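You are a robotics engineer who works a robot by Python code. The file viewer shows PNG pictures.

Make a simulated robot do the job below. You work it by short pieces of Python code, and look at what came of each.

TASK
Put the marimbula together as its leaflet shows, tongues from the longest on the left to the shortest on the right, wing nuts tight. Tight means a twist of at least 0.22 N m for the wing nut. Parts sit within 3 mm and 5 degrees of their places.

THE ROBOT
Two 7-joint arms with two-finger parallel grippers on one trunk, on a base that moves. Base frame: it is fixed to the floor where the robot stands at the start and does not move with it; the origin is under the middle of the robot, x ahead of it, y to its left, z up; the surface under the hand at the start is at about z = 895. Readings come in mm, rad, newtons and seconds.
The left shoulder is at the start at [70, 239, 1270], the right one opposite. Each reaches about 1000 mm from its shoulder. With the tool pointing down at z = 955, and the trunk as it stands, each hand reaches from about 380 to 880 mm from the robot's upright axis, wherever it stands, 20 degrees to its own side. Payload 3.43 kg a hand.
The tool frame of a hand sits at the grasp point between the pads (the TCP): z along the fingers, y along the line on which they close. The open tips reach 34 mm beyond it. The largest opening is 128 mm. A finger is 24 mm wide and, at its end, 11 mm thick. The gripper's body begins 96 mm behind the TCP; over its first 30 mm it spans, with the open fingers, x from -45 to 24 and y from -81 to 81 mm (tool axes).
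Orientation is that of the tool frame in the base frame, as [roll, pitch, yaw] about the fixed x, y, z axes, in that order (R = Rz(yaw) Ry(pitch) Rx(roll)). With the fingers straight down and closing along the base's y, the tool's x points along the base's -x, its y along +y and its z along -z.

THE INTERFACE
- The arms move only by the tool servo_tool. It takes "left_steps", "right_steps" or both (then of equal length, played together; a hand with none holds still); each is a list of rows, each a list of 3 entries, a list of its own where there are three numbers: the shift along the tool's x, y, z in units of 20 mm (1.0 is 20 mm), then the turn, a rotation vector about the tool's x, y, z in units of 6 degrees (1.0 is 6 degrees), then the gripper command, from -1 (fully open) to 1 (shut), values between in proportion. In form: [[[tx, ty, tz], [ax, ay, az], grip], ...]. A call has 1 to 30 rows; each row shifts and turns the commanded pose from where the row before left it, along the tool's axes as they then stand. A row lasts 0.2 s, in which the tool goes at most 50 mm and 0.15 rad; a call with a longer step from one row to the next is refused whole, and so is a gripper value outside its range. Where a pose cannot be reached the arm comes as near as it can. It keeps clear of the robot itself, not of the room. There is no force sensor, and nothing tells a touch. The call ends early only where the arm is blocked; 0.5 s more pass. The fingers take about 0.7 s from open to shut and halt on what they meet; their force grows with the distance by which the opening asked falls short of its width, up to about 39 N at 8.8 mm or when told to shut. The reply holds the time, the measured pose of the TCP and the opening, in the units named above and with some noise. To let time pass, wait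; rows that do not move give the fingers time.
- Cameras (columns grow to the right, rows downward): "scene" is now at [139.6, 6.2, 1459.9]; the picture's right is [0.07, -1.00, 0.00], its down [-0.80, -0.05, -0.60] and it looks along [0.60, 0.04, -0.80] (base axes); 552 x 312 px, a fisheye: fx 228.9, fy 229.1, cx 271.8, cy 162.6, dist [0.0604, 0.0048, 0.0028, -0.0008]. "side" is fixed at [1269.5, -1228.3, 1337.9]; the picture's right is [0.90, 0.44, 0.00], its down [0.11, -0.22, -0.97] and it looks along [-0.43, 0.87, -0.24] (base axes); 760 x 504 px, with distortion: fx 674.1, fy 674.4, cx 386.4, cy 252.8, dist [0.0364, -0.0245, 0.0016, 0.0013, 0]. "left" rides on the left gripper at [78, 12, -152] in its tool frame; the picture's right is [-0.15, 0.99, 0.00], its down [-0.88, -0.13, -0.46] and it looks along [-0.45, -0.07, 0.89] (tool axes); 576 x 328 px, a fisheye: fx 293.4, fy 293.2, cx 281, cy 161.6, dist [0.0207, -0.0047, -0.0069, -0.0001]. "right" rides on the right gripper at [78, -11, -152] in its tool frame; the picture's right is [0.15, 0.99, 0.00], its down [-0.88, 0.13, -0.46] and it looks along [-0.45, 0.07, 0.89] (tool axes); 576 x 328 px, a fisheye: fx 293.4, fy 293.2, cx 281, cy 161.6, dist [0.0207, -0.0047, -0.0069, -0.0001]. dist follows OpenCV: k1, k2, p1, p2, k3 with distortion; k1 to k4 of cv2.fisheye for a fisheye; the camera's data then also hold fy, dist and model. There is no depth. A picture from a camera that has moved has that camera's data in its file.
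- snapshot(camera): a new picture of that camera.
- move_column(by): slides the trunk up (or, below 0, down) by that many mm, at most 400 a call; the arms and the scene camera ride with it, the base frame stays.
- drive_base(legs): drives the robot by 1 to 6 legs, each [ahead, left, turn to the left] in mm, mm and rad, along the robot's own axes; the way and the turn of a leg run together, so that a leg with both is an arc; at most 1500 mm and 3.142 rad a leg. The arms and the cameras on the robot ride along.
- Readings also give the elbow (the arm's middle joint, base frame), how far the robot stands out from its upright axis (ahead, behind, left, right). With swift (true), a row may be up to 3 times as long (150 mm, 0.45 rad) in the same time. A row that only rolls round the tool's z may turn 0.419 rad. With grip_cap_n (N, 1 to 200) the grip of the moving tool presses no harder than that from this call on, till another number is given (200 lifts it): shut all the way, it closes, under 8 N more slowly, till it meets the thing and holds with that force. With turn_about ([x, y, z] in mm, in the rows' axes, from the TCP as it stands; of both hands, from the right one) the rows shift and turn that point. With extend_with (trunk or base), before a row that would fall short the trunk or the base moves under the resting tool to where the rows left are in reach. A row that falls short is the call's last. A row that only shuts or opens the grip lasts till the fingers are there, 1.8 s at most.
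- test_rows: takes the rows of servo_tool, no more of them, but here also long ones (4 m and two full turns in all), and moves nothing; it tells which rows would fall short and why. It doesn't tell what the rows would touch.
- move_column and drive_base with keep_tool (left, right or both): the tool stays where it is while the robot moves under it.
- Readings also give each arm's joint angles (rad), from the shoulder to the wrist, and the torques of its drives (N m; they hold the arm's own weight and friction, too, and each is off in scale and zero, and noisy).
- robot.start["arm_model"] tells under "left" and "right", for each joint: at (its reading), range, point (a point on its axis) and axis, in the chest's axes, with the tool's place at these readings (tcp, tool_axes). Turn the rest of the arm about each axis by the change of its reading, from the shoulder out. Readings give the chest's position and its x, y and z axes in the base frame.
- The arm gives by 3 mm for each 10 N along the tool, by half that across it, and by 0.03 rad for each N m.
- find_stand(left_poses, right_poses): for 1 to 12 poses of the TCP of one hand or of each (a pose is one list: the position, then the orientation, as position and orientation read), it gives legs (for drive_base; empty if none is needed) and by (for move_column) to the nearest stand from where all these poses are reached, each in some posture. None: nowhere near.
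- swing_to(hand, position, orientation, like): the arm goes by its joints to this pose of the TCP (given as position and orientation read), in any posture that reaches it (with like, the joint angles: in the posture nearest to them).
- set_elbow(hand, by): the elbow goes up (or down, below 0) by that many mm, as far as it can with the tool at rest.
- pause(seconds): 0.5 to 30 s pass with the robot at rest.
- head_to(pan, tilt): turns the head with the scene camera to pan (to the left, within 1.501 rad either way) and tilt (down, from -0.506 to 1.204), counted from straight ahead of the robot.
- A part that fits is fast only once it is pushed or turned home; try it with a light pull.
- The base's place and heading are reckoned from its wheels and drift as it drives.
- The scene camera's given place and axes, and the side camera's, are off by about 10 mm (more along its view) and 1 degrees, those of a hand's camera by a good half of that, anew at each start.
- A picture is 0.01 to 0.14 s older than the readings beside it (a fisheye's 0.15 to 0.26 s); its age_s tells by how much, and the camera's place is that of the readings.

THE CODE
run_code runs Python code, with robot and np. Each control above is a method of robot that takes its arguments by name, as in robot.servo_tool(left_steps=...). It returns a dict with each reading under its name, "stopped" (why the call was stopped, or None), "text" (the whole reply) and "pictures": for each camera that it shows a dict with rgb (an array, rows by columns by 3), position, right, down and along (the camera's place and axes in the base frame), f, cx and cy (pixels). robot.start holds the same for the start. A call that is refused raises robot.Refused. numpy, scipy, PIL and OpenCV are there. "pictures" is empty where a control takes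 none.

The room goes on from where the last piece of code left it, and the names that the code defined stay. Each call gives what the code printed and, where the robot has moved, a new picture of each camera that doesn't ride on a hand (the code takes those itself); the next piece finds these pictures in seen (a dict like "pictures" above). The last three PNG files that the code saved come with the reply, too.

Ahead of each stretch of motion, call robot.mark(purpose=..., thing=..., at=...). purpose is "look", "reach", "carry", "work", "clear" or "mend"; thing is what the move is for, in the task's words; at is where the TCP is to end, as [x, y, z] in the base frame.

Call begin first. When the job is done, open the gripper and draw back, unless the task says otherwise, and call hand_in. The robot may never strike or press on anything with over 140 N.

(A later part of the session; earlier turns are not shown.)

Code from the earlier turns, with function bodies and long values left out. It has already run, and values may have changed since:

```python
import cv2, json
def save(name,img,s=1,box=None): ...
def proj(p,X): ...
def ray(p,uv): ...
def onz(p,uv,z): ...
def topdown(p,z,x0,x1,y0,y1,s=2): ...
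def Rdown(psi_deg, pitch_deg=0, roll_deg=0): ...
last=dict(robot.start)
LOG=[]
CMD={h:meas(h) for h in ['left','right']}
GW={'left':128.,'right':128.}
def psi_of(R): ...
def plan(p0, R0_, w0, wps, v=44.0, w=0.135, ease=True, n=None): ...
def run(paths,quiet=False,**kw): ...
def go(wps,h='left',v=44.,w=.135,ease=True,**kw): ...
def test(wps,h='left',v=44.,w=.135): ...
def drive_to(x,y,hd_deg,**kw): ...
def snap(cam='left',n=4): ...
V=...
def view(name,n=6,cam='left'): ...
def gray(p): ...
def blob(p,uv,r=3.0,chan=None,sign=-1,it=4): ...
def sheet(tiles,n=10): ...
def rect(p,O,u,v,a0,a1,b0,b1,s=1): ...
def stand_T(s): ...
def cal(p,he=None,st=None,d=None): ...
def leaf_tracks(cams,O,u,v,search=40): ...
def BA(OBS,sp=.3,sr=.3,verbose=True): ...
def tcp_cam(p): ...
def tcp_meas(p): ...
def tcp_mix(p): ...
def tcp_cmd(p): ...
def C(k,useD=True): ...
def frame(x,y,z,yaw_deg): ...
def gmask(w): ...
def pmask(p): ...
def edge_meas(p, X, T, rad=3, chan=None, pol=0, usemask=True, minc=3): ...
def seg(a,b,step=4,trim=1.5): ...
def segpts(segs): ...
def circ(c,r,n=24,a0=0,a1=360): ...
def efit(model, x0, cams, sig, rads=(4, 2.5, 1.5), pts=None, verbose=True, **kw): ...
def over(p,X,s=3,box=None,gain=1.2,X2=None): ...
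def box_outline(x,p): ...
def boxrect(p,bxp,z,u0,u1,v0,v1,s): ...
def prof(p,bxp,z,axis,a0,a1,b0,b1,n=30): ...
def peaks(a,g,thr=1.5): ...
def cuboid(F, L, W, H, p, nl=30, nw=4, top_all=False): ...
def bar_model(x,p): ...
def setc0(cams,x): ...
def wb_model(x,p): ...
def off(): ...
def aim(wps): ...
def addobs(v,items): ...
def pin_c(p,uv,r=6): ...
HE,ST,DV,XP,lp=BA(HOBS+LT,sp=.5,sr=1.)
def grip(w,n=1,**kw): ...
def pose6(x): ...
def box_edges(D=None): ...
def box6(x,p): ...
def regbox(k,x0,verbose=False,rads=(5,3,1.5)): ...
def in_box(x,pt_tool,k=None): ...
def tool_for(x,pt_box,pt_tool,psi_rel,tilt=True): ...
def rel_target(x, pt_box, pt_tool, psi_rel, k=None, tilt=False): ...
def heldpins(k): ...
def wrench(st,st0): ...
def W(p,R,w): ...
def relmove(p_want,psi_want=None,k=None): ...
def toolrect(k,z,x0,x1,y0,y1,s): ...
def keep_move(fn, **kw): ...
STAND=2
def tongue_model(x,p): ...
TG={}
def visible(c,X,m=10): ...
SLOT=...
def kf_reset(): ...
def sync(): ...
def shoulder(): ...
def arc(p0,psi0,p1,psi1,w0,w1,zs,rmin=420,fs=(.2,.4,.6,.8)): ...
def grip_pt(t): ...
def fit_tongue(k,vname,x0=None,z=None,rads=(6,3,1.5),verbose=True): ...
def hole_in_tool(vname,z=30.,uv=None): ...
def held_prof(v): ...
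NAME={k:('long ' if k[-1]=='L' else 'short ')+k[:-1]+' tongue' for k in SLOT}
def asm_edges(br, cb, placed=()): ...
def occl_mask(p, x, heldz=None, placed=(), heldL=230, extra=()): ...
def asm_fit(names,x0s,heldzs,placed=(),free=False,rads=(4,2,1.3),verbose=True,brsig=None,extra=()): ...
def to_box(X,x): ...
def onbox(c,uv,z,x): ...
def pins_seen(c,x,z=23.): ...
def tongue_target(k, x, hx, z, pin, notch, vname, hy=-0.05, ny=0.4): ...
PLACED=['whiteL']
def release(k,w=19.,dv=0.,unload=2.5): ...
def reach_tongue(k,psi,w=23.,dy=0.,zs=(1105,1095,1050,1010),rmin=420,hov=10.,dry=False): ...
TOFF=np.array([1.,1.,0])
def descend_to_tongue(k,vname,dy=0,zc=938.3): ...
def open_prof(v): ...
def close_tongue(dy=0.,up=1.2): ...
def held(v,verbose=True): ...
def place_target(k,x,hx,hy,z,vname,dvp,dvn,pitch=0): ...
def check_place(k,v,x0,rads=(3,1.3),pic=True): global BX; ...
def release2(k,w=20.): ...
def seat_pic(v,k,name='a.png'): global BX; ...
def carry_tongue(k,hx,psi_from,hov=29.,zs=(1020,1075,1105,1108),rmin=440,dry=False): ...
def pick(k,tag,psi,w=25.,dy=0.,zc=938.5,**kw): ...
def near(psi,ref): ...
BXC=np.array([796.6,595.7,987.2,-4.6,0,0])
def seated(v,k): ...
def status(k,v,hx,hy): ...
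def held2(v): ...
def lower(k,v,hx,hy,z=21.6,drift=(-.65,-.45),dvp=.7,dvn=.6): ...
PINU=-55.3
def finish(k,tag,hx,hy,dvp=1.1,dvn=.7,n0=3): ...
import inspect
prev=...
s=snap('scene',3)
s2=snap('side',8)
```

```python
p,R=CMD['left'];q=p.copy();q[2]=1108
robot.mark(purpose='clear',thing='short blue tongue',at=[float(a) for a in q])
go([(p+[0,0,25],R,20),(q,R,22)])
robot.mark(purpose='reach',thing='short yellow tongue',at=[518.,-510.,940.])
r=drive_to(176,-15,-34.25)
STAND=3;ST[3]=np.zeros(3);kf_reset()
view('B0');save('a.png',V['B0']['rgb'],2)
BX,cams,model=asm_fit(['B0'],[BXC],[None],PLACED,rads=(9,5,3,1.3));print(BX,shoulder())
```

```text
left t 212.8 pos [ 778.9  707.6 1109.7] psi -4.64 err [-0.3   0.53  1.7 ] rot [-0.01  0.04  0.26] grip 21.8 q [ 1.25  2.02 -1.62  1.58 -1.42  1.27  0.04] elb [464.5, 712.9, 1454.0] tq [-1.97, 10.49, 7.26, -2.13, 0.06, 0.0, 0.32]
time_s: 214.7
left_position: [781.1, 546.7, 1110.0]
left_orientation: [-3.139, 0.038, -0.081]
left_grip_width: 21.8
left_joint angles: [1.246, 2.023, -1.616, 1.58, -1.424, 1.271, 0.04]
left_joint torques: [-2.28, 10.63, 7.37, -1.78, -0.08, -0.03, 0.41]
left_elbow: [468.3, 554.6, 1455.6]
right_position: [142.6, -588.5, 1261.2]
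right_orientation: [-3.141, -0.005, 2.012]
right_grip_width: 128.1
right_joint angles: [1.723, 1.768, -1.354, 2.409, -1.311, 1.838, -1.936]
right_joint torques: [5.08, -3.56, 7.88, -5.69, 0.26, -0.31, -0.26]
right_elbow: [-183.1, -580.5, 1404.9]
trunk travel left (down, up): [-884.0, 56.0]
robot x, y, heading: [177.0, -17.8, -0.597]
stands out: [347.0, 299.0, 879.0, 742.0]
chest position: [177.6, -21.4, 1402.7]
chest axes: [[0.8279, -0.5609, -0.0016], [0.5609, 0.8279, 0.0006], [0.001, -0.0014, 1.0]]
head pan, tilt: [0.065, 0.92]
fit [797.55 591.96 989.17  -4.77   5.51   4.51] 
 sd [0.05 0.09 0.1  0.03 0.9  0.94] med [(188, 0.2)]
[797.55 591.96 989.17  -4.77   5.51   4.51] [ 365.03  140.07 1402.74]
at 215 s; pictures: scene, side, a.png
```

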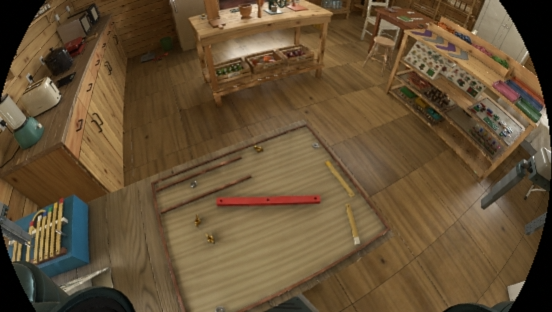

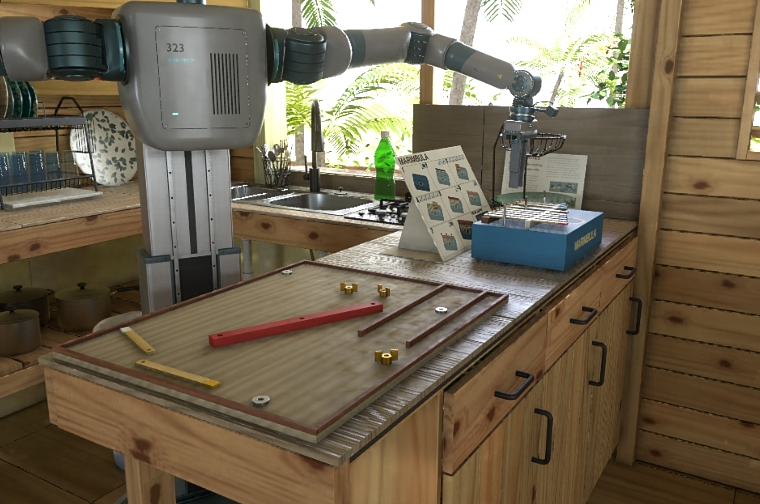

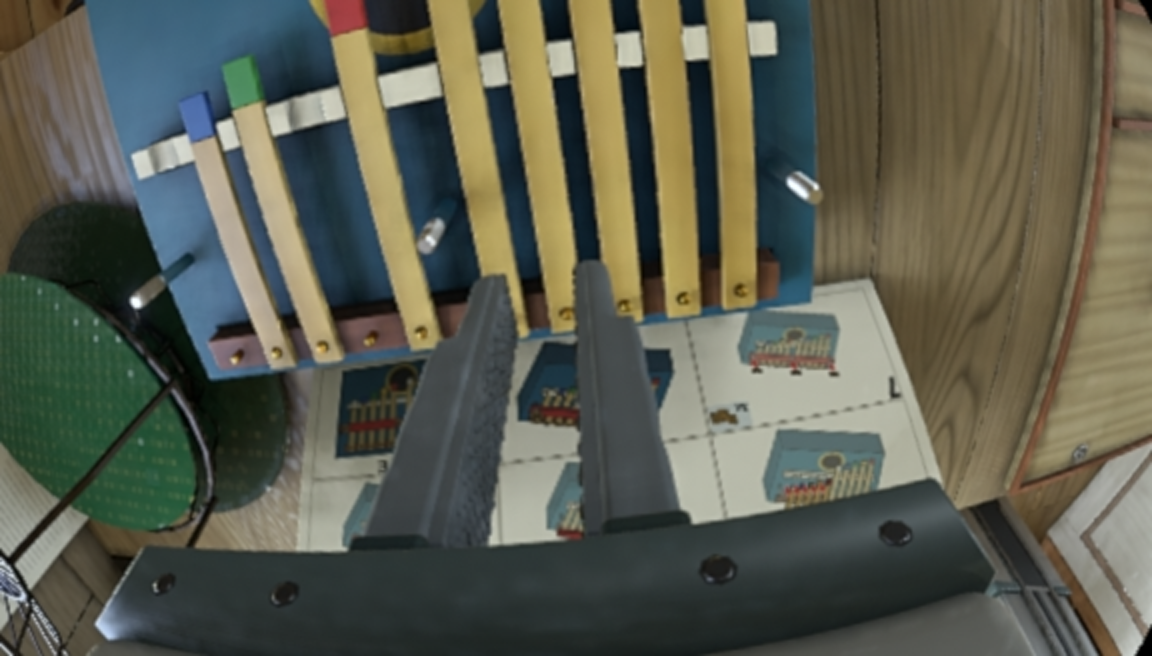

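```python
BXC=[797.2,591.8,987.6,-4.65,0,0];TOFF=np.array([1.,-1.,0])
def reach_tongue(k,psi,w=23.,dy=0.,zs=(1105,1095,1050,1010),rmin=420,hov=10.,dry=False):
    p,R=CMD['left'];psi0=psi_of(R);Rt=Rdown(psi);g=grip_pt(TG[k])+Rt[:,1]*dy+TOFF;up=p.copy();up[2]=max(p[2],1088)
    top=g+[0,0,hov+32];a=arc(p,psi0,top,psi,w,w,zs,rmin=rmin,fs=(.18,.4,.62,.84));a[-1]=(a[-1][0],Rdown(psi+(psi0-psi)*.1),w)
    wps=([(p+[0,0,22],R,GW['left']),(up,R,GW['left'])] if p[2]<1080 else [])+a+[(top,Rt,w),(g+[0,0,hov+20],Rt,w)]
    path=plan(p,R,GW['left'],wps);path=path[:-1]+[(g+[0,0,hov+h],Rt,w) for h in (18,9,3,0)]
    t=test(wps+[(g,Rt,w)])
    if dry or 'every row' not in t['text']: print([np.round(w[0]) for w in wps]);return False
    robot.mark(purpose='reach',thing=NAME[k],at=[float(a) for a in g])
    run({'left':path});sync();return True
k='yellowS';tag='yS'
if reach_tongue(k,-4.2,24,0,zs=(1105,1085,1050,1015),rmin=440,hov=12):
    view(tag+'0');save('c.png',V[tag+'0']['rgb'],2);t=fit_tongue(k,tag+'0');print(TG[k],t,grip_pt(t))
```

```text
29 every row is in reach
left t 223.5 pos [ 519.6 -510.7  953. ] psi -4.35 err [0.27 0.84 0.7 ] rot [-0.04 -0.05 -0.15] grip 23.7 q [ 1.16 -0.24 -1.57  1.06 -1.97  1.46  1.84] elb [602.4, -181.8, 1240.3] tq [25.64, -6.24, 4.76, 1.67, -0.02, 0.05, 0.39]
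yellowS hole [ 486.44 -508.93  910.3 ] fit [ 486.43 -508.9    -4.4    16.32]
[ 489.41 -508.39  910.3    -4.24  168.  ] [ 486.43 -508.9   910.3    -4.4   168.  ] [ 515.34 -511.13  940.3 ]
at 223 s; pictures: scene, side, c.png
```

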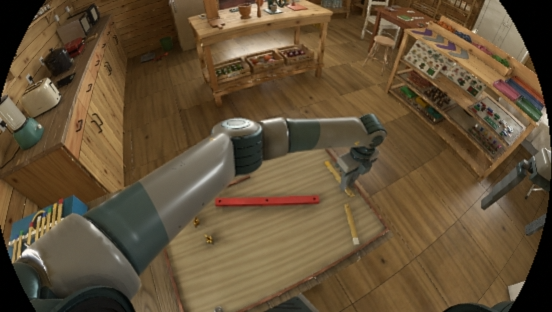

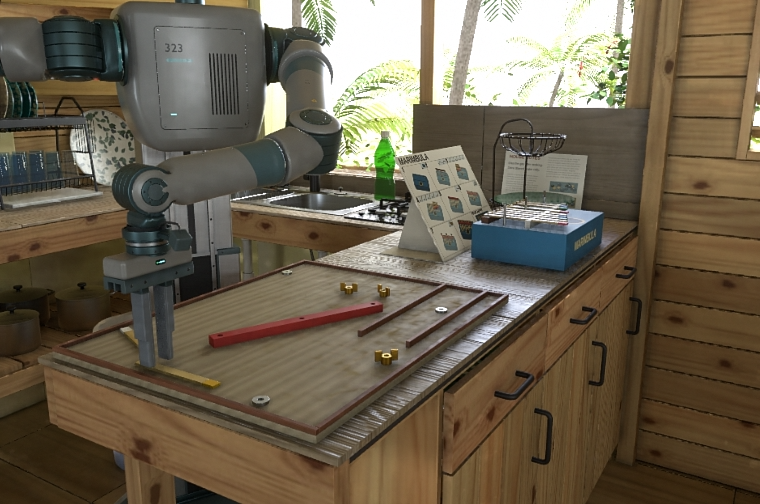

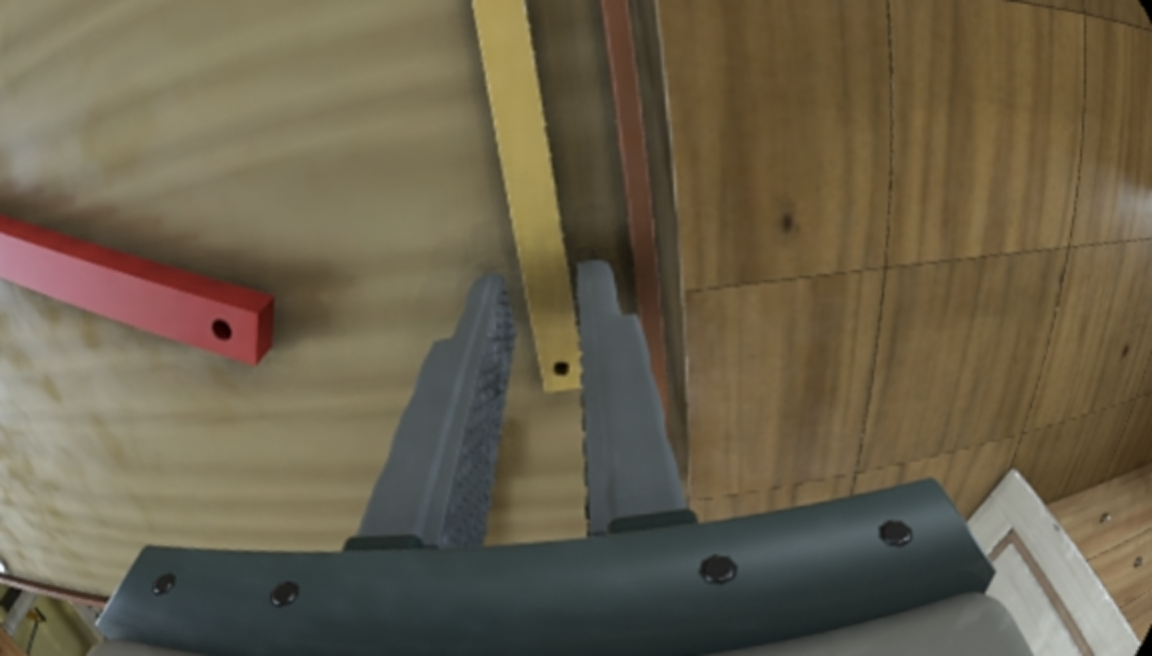

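```python
c=C('yS0');h=blob(c,np.array([110.7,164.3]),6);print(h,onz(c,h,921.5),onz(c,h,925))
c2=C('t2');h2=blob(c2,proj(c2,[538.8,-383.7,921.5])[0],5);print(onz(c2,h2,921.5));h3=blob(c2,proj(c2,[489.4,-508.4,910.3])[0],4);print(onz(c2,h3,910.3))
for v in ['gS0','bS0','rL0','wL0','bL0','yL0','gL0']:
    kk={'gS0':'greenS','bS0':'blueS','rL0':'redL','wL0':'whiteL','bL0':'blueL','yL0':'yellowL','gL0':'greenL'}[v]
    print(v,V[v]['state']['left_position']);fit_tongue(kk,v)
```

```text
[110.47 164.31] [ 537.47 -384.08  921.5 ] [ 538.67 -387.    925.  ]
[ 538.53 -383.62  921.5 ]
[ 488.32 -508.66  910.3 ]
gS0 [379.7, -209.9, 951.8]
greenS hole [ 379.21 -180.21  910.3 ] fit [ 379.16 -180.3   -94.23   15.77]
bS0 [591.7, 10.3, 949.7]
blueS hole [620.73  12.1  910.3 ] fit [620.71  11.92 175.75  16.24]
rL0 [510.1, 54.7, 950.4]
redL hole [480.31  55.06 910.3 ] fit [480.28  55.04  -4.24  16.27]
wL0 [416.2, -139.8, 972.8]
whiteL hole [ 421.62 -108.91  910.3 ] fit [ 421.57 -108.84  -94.39   15.64]
bL0 [613.6, 75.0, 950.2]
blueL hole [642.1   73.02 910.3 ] fit [642.13  72.7  177.04  16.13]
yL0 [786.0, -248.8, 948.1]
yellowL hole [ 787.94 -219.95  910.3 ] fit [ 787.99 -219.92  -98.77   15.88]
gL0 [493.1, -81.4, 949.9]
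greenL hole [491.81 -50.24 910.3 ] fit [491.8  -50.21 -88.68  15.66]
at 223 s; pictures: none, as the robot has not moved
```

```python
descend_to_tongue(k,tag+'0',0,938.7);view(tag+'1');open_prof(tag+'1');print(wrench(last,V[tag+'0']['state']))
close_tongue(0);view(tag+'2');hx,hy=held(tag+'2');print(held2(tag+'2'),wrench(last,V[tag+'0']['state']))
save('a.png',V[tag+'2']['rgb'],2)
```

```text
yellowS hole [ 486.44 -508.93  910.3 ] fit [ 486.43 -508.9    -4.4    16.32]
left t 224.3 pos [ 514.6 -510.4  941. ] psi -4.18 err [-0.28  1.19  2.3 ] rot [-0.11  0.1   0.09] grip 23.4 q [ 1.14 -0.25 -1.58  1.04 -1.98  1.44  1.84] elb [597.1, -181.6, 1235.7] tq [22.13, -6.59, 3.65, 1.63, 0.14, -0.14, 0.42]
 sides [(-7.25, 44.2), (9.0, -48.9)]
[-1.77 -0.43 -5.23 -0.03 -0.18  0.03]
left t 225.0 pos [ 514.5 -510.2  941. ] psi -4.30 err [-0.38  1.39  1.1 ] rot [-0.06  0.04 -0.02] grip 14.7 q [ 1.14 -0.26 -1.58  1.03 -1.98  1.44  1.84] elb [597.1, -181.6, 1235.7] tq [22.05, -5.4, 4.41, 1.71, 0.01, -0.09, 0.27]
held yS2 hole x -27.15 [-26.85 -27.46 -27.15] y [0.15 0.25] w [16.48 16.38] grip 14.7
held yS2 hole x -27.15 [-26.85 -27.46 -27.15] y [0.15 0.25] w [16.48 16.38] grip 14.7
-27.125 [-0.6   0.53 -3.75 -0.25  0.   -0.11]
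at 225 s; pictures: scene, side, a.png
```

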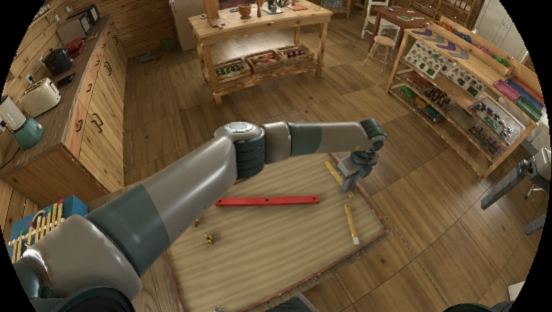

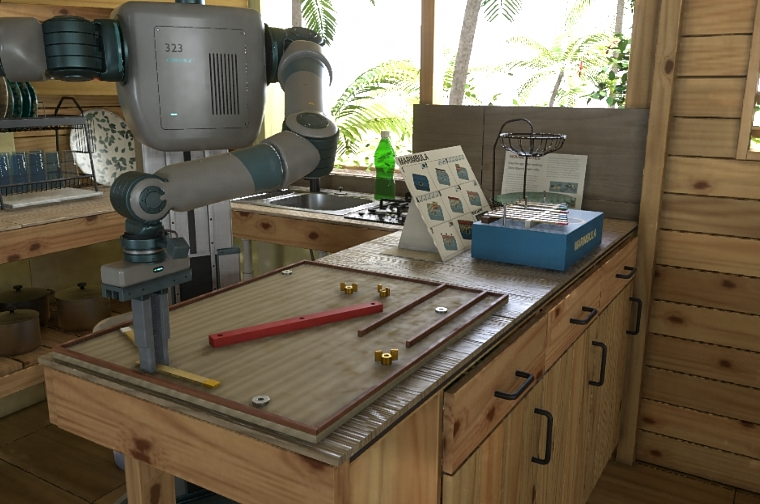

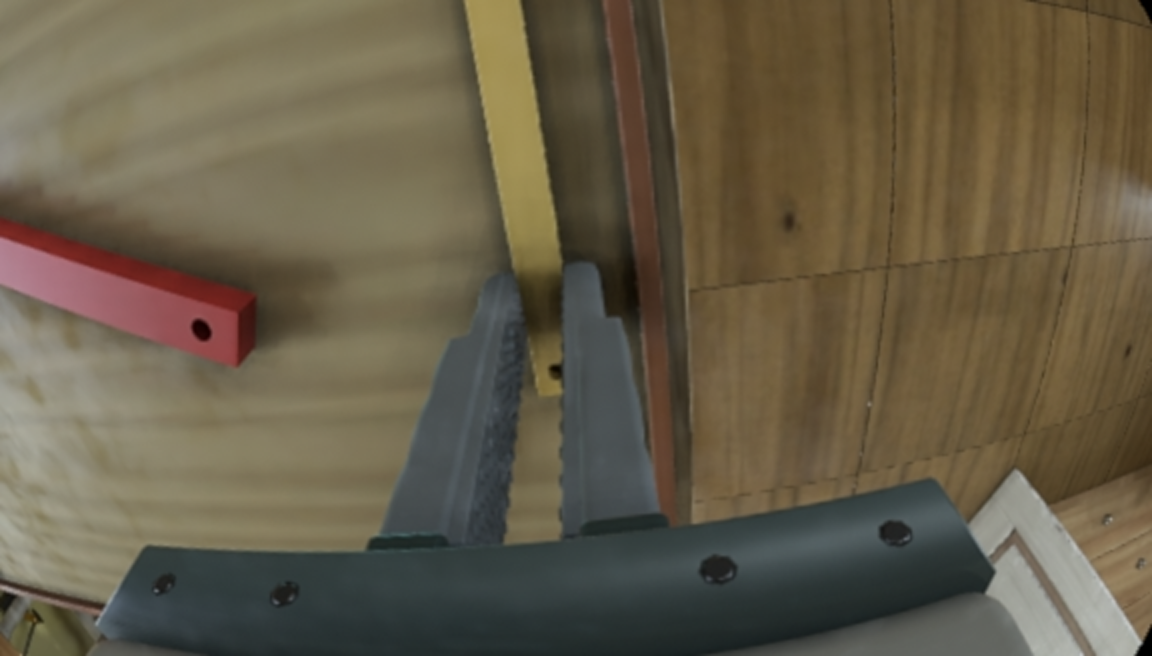

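```python
if carry_tongue(k,held2(tag+'2'),psi_of(CMD['left'][1]),hov=30,zs=(1010,1065,1100,1108),rmin=440):
    _,hy,r=check_place(k,tag+'3',BXC,(6,3,1.3)); hx=held2(tag+'3');print(hx,hy);save('b.png',V[tag+'3']['rgb'],2)
```

```text
held yS2 hole x -27.15 [-26.85 -27.46 -27.15] y [0.15 0.25] w [16.48 16.38] grip 14.7
30 every row is in reach
left t 234.3 pos [ 770.9  645.8 1047.6] psi -4.64 err [-3.63  0.99 -2.93] rot [0.21 0.07 0.  ] grip 14.6 q [ 1.34  1.96 -1.88  1.24 -1.31  1.15 -0.28] elb [484.3, 553.0, 1428.5] tq [-3.61, 8.7, 5.96, -2.11, 0.0, -0.03, 0.47]
held yS3 hole x -27.34 [-26.86 -27.41 -27.75] y [0.15 0.12] w [16.63 16.47] grip 14.6
 box [797.19 593.9  986.83  -4.76   2.83   2.69] 
 hole/grip/notch (u,dv,z): [-59.26  -0.38  27.59 -31.94  -0.36  26.57  56.66  -0.23  23.26] | pins n 1 u -55.27 dv 1.62
held yS3 hole x -27.34 [-26.86 -27.41 -27.75] y [0.15 0.12] w [16.63 16.47] grip 14.6
-27.125 0.13632951442601238
at 234 s; pictures: scene, side, a.png, b.png
```

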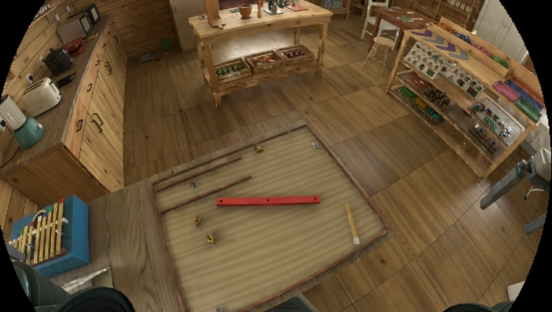

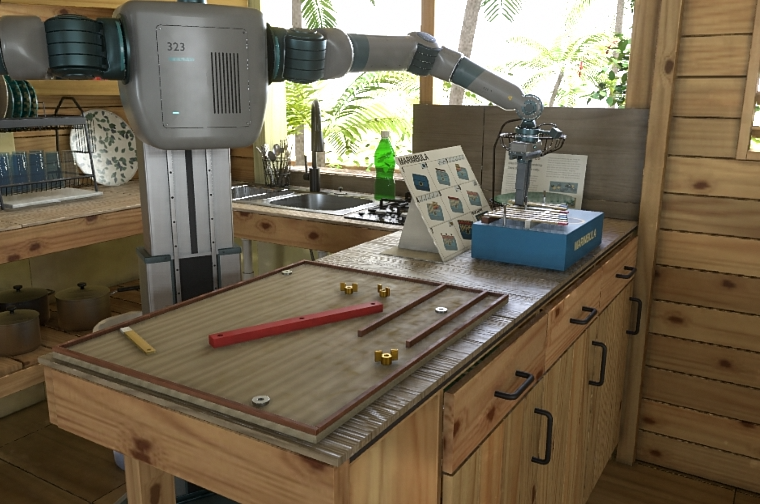

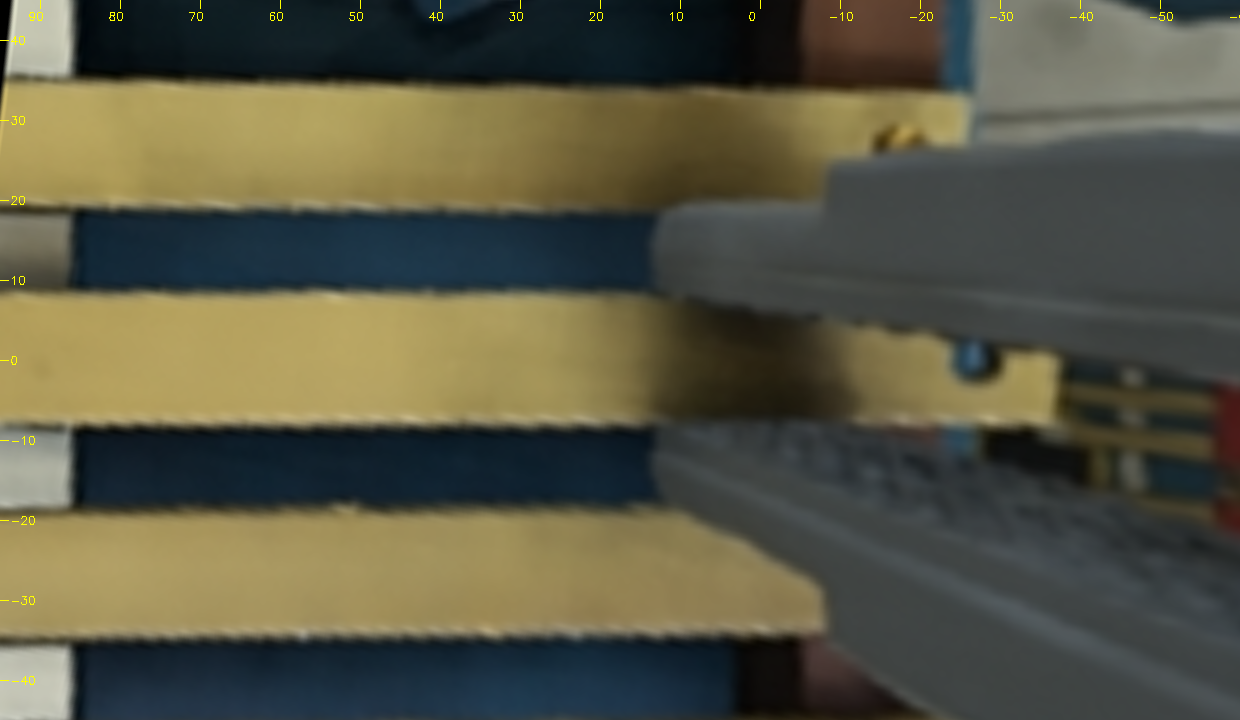

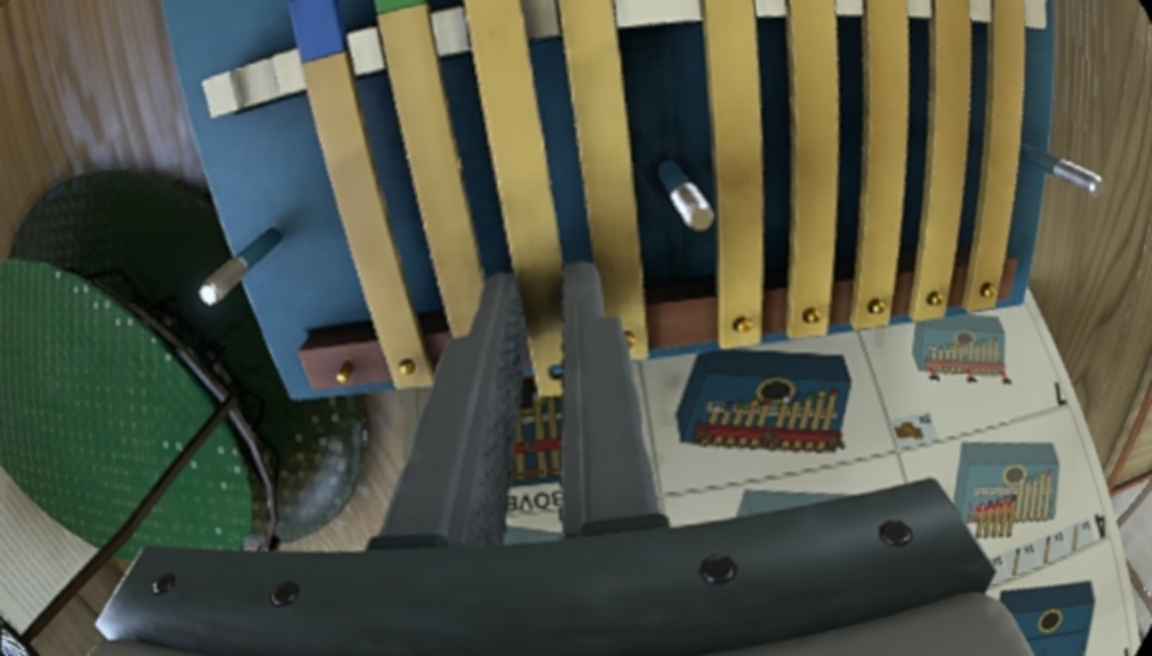

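```python
print(finish(k,tag,hx,hy))
```

```text
left t 235.5 pos [ 777.6  646.1 1045.9] psi -4.64 err [ 0.65 -0.31 -1.03] rot [0.19 0.03 0.16] grip 14.6 q [ 1.34  1.95 -1.89  1.22 -1.31  1.15 -0.29] elb [493.9, 553.4, 1421.5] tq [-3.0, 8.61, 5.37, -2.54, 0.02, 0.04, 0.43]
held yS4 hole x -27.33 [-26.82 -27.42 -27.75] y [0.1  0.11] w [16.48 16.47] grip 14.6
 box [797.76 593.56 986.91  -4.73   2.87   2.7 ] 
 hole/grip/notch (u,dv,z): [-53.17   0.79  25.83 -25.86   0.81  24.81  62.75   0.91  21.5 ] | pins n 1 u -54.90 dv 1.40
 -> hole [-52.96   0.77  25.82] notch [62.96  0.88 21.49]
False
at 236 s; pictures: scene, side, a.png
```

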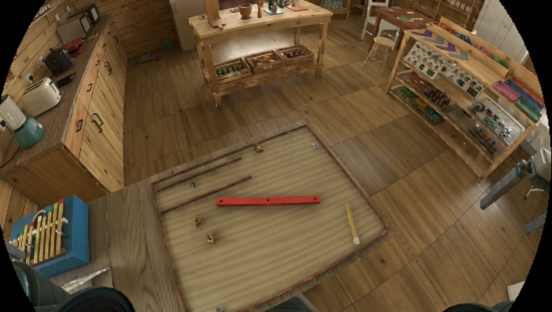

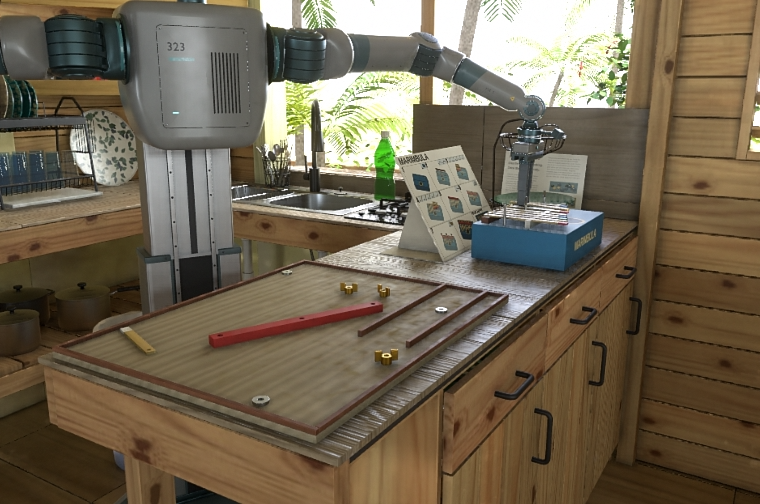

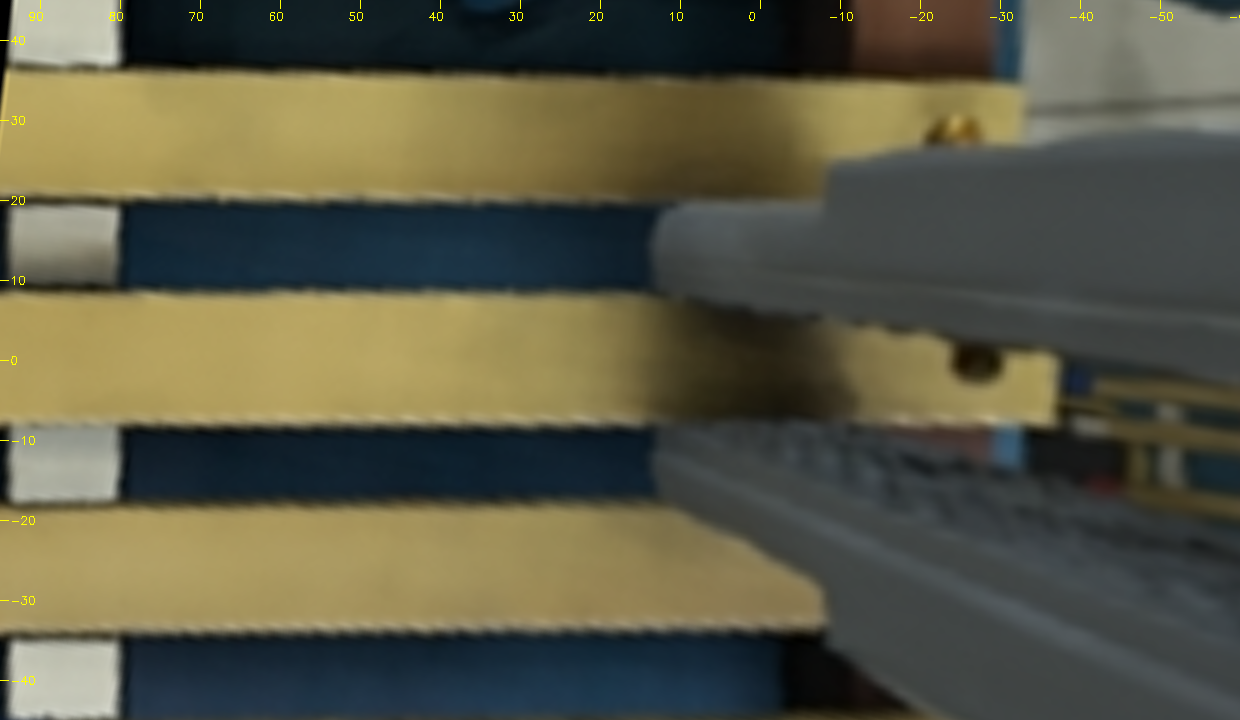

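```python
lower(k,'yS4',hx,hy,z=24.4,drift=(0,-.1),dvp=1.2,dvn=.8);r=status(k,'yS5',hx,hy)
if np.hypot(r[0,0]-PINU,r[0,1]-1.1)<1.3: print(finish(k,tag,hx,hy,n0=5))
```

```text
left t 237.0 pos [ 776.2  647.5 1043.2] psi -5.21 err [ 1.55  0.49 -2.32] rot [ 0.2   0.09 -0.21] grip 14.6 q [ 1.34  1.94 -1.89  1.22 -1.3   1.15 -0.29] elb [493.9, 553.4, 1421.5] tq [-3.4, 8.68, 6.31, -2.53, -0.01, -0.18, 0.34]
held yS5 hole x -28.37 [-29.05 -28.27 -27.77] y [0.09 0.11] w [16.48 16.47] grip 14.6
 box [797.84 594.81 986.27  -4.78   2.04   1.87] 
 hole/grip/notch (u,dv,z): [-55.74   1.05  23.91 -27.39   0.81  22.8   60.17   0.12  19.38] | pins n 1 u -55.06 dv 1.17
 -> hole [-54.5    1.02  23.86] notch [61.41  0.07 19.33]
left t 238.0 pos [ 775.9  648.8 1042.7] psi -4.87 err [1.68 0.83 0.44] rot [-0.13 -0.29 -0.07] grip 14.6 q [ 1.35  1.95 -1.91  1.21 -1.29  1.13 -0.3 ] elb [494.9, 555.3, 1419.5] tq [-2.85, 9.33, 4.28, -2.85, -0.15, -0.28, 0.46]
held yS6 hole x -28.58 [-29.2  -28.52 -28.02] y [0.15 0.14] w [16.56 16.51] grip 14.6
 box [798.3  595.23 987.29  -4.85   1.44   0.07] 
 hole/grip/notch (u,dv,z): [-56.58   1.4   22.33 -28.01   1.36  21.36  59.35   1.29  18.39] | pins n 1 u -54.71 dv 1.29
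 -> hole [-55.12   1.41  22.28] notch [60.81  1.3  18.34]
[-0.32  2.   -6.1  -0.24 -0.09  0.13]
left t 238.8 pos [ 775.9  648.3 1042.3] psi -4.64 err [1.68 0.33 0.04] rot [-0.05 -0.07  0.16] grip 18.8 q [ 1.35  1.94 -1.91  1.21 -1.29  1.14 -0.3 ] elb [494.8, 549.1, 1420.2] tq [-3.83, 10.24, 3.91, -4.27, -0.45, -0.34, 0.45]
 end/hole [(-66.0, 53.1), (-60.0, -20.4), (-55.5, -31.8), (-52.5, 36.4)] 
 sides at notch [(41.75, -140.9), (43.0, 94.3), (59.0, -23.8), (60.0, 59.8)] 
 sides mid [(43.0, 72.3), (58.0, 12.3), (59.5, -100.7)]
 hole front edge at -52.5 35.371781268599975
True
at 239 s; pictures: scene, side, a.png, b.png
```

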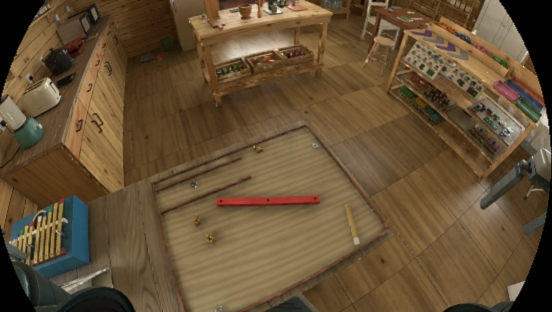

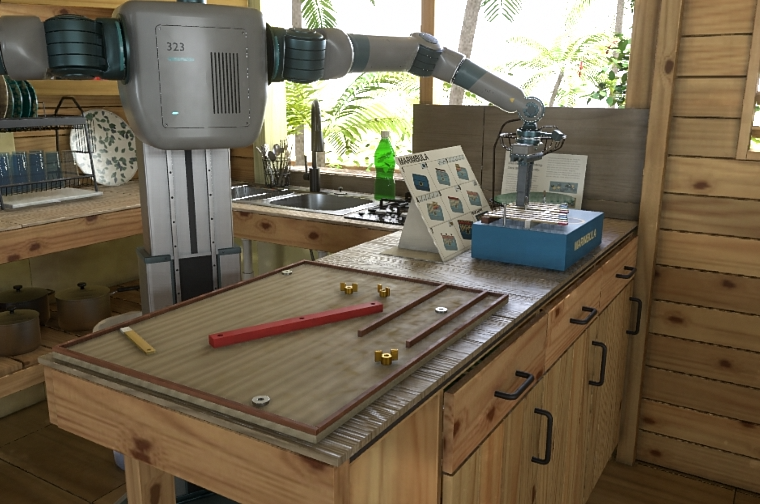

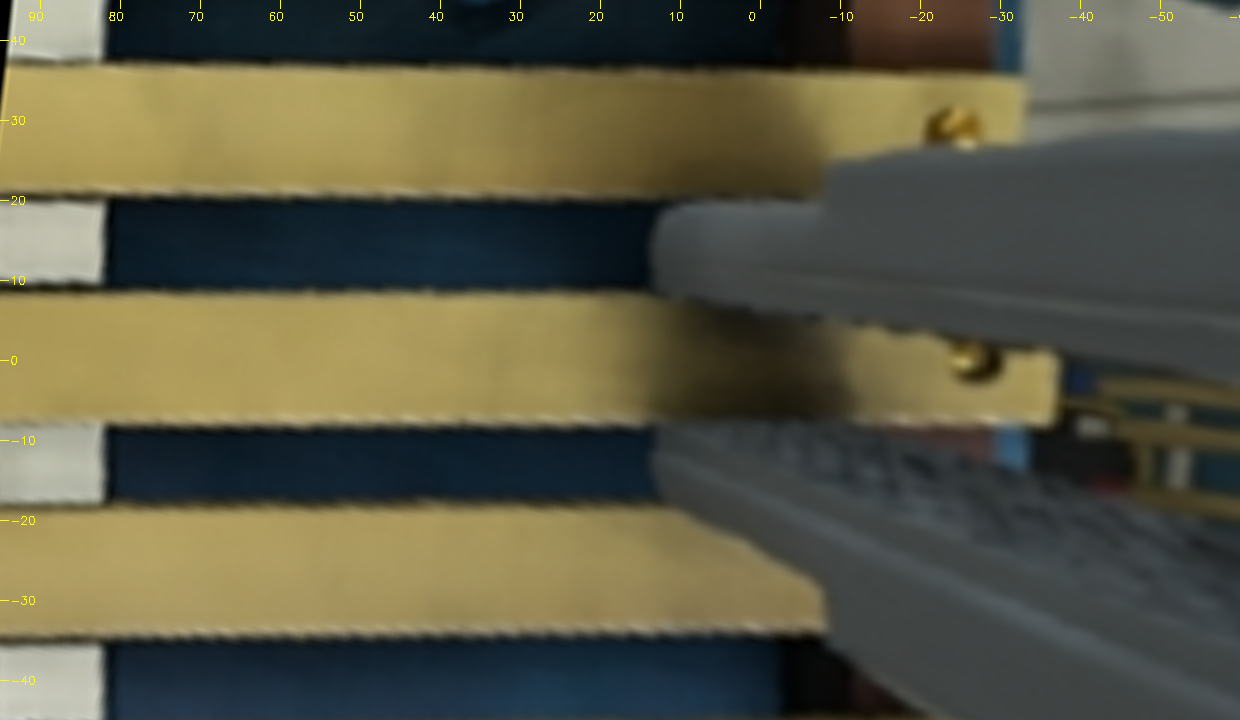

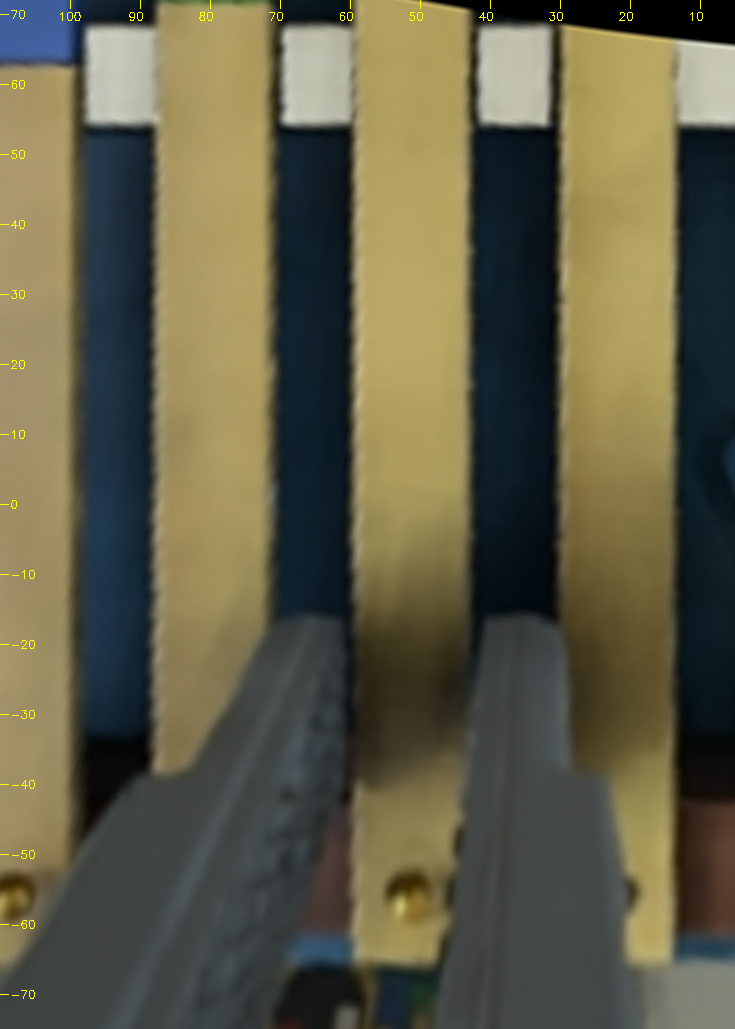

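```python
k='whiteS';tag='wS';TOFF=np.array([-1.5,-.8,0])
hx=pick(k,tag,-205.6,w=24,dy=0,zc=938.7,zs=(1105,1090,1055,1015),rmin=440);print(hx);save('a.png',V[tag+'2']['rgb'],2)
```

```text
30 every row is in reach
left t 248.4 pos [ 429.6 -454.4  950.4] psi 154.58 err [-0.78  1.    0.1 ] rot [ 0.16 -0.01  0.18] grip 23.6 q [ 1.21 -0.21 -1.76  1.4  -1.9   1.41 -1.32] elb [617.4, -176.4, 1252.3] tq [22.67, -5.53, 6.55, 1.0, 0.13, -0.19, 0.32]
whiteS hole [ 455.68 -466.47  910.3 ] fit [ 456.29 -467.03  154.     16.04]
left t 249.5 pos [ 430.5 -454.5  941.1] psi 154.07 err [-0.33  0.56  2.4 ] rot [-0.1   0.03  0.25] grip 23.6 q [ 1.2  -0.21 -1.77  1.38 -1.91  1.4  -1.34] elb [614.5, -176.5, 1248.1] tq [20.51, -5.53, 4.86, 1.13, 0.05, -0.48, 0.26]
 sides [(-7.25, 41.3), (9.25, -48.1)]
[-1.47  0.1  -5.33 -0.29 -0.22 -0.06]
left t 250.1 pos [ 430.3 -454.5  941.1] psi 154.07 err [-0.53  0.56  1.2 ] rot [ 0.01 -0.02  0.25] grip 14.7 q [ 1.2  -0.21 -1.77  1.38 -1.91  1.4  -1.34] elb [614.5, -176.5, 1248.1] tq [22.12, -5.01, 6.09, 0.96, 0.03, -0.39, 0.4]
held wS2 hole x -29.69 [-29.5  -29.89 -29.67] y [0.3  0.44] w [16.37 16.23] grip 14.7
-29.688195096240424
at 250 s; pictures: scene, side, c.png, a.png
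```

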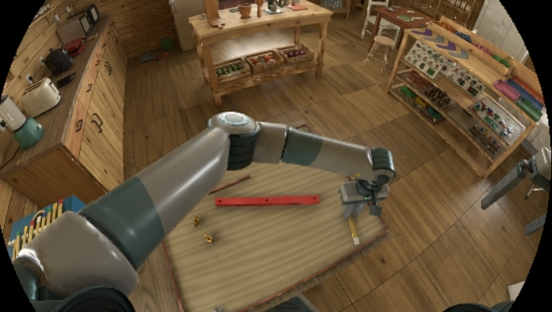

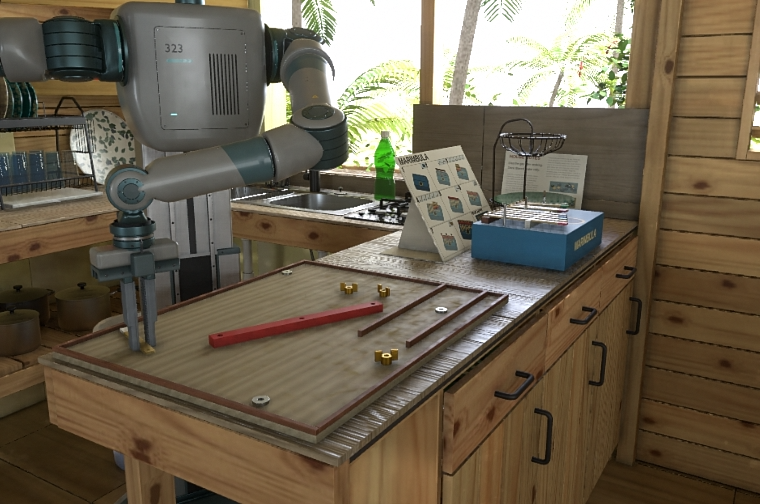

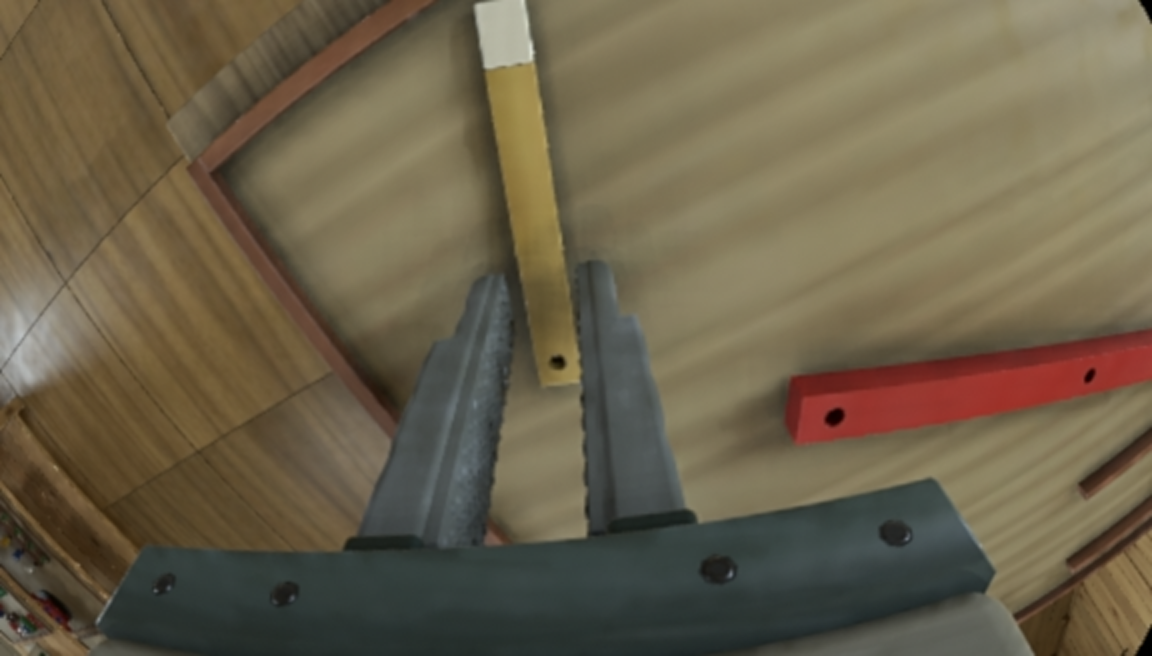

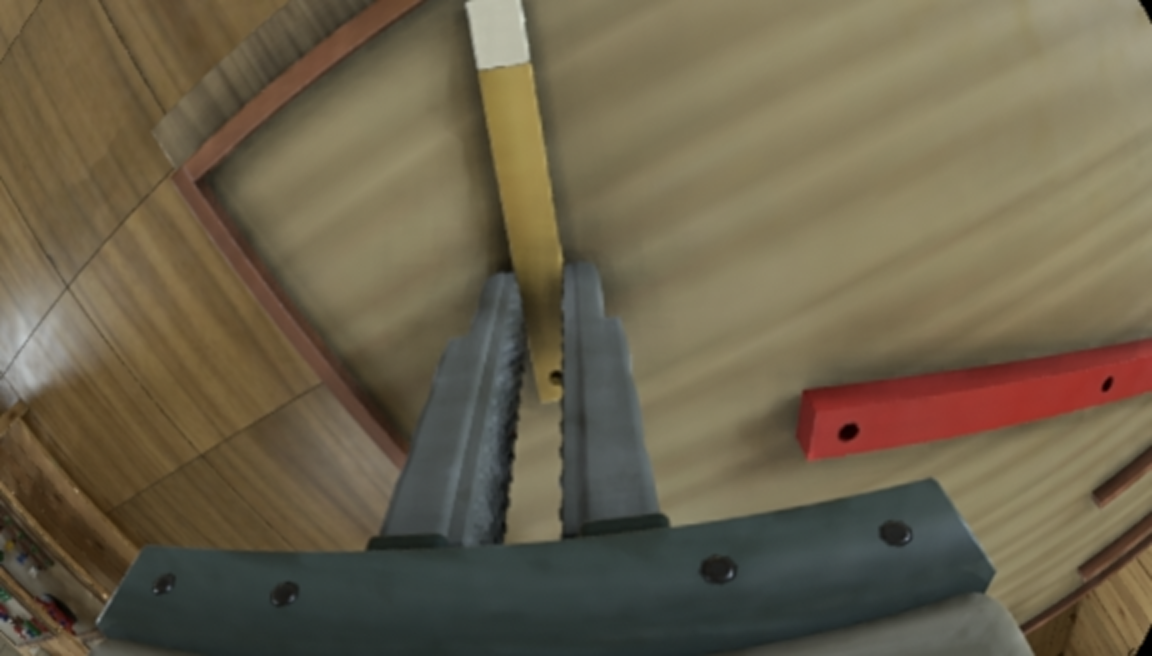

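```python
def rodline(obs):
    # vertical line through several image lines
    A=[];b=[]
    for c,uvs,off in obs:
        for uv in uvs:
            v=ray(c,np.array(uv)/2)[0];n=np.array([-v[1],v[0]]);n/=np.linalg.norm(n);A.append(n);b.append(n@(c['position'][:2]+off))
    x=np.linalg.lstsq(np.array(A),np.array(b),rcond=None)[0];return x,np.array(A)@x-b
print(rodline([(C('n0'),[(310,422),(232,535)],[1,-3]),(C('B0'),[(165,392),(20,548)],[0,0]),(C('yS3'),[(220,407),(80,568)],[0,0])]))
sd=snap('side',8);save('a.png',cv2.resize(sd['rgb'][100:280,450:650],None,fx=5,fy=5,interpolation=cv2.INTER_CUBIC))
save('b.png',V['s0']['rgb'],2);save('c.png',V['box1']['rgb'],2)
for kk in ['s0','box1','leaf']:print(kk,C(kk)['position'],C(kk)['along'])
```

```text
(array([737.83, 828.34]), array([-3.36,  3.81, -7.99,  3.29, -3.54,  7.77]))
s0 [ 563.05  336.68 1379.6 ] [ 0.44 -0.07 -0.89]
box1 [ 822.16  398.42 1338.43] [-0.16  0.42 -0.89]
leaf [ 785.56  583.21 1222.71] [-0.79  0.13 -0.6 ]
at 250 s; pictures: a.png, b.png, c.png
```

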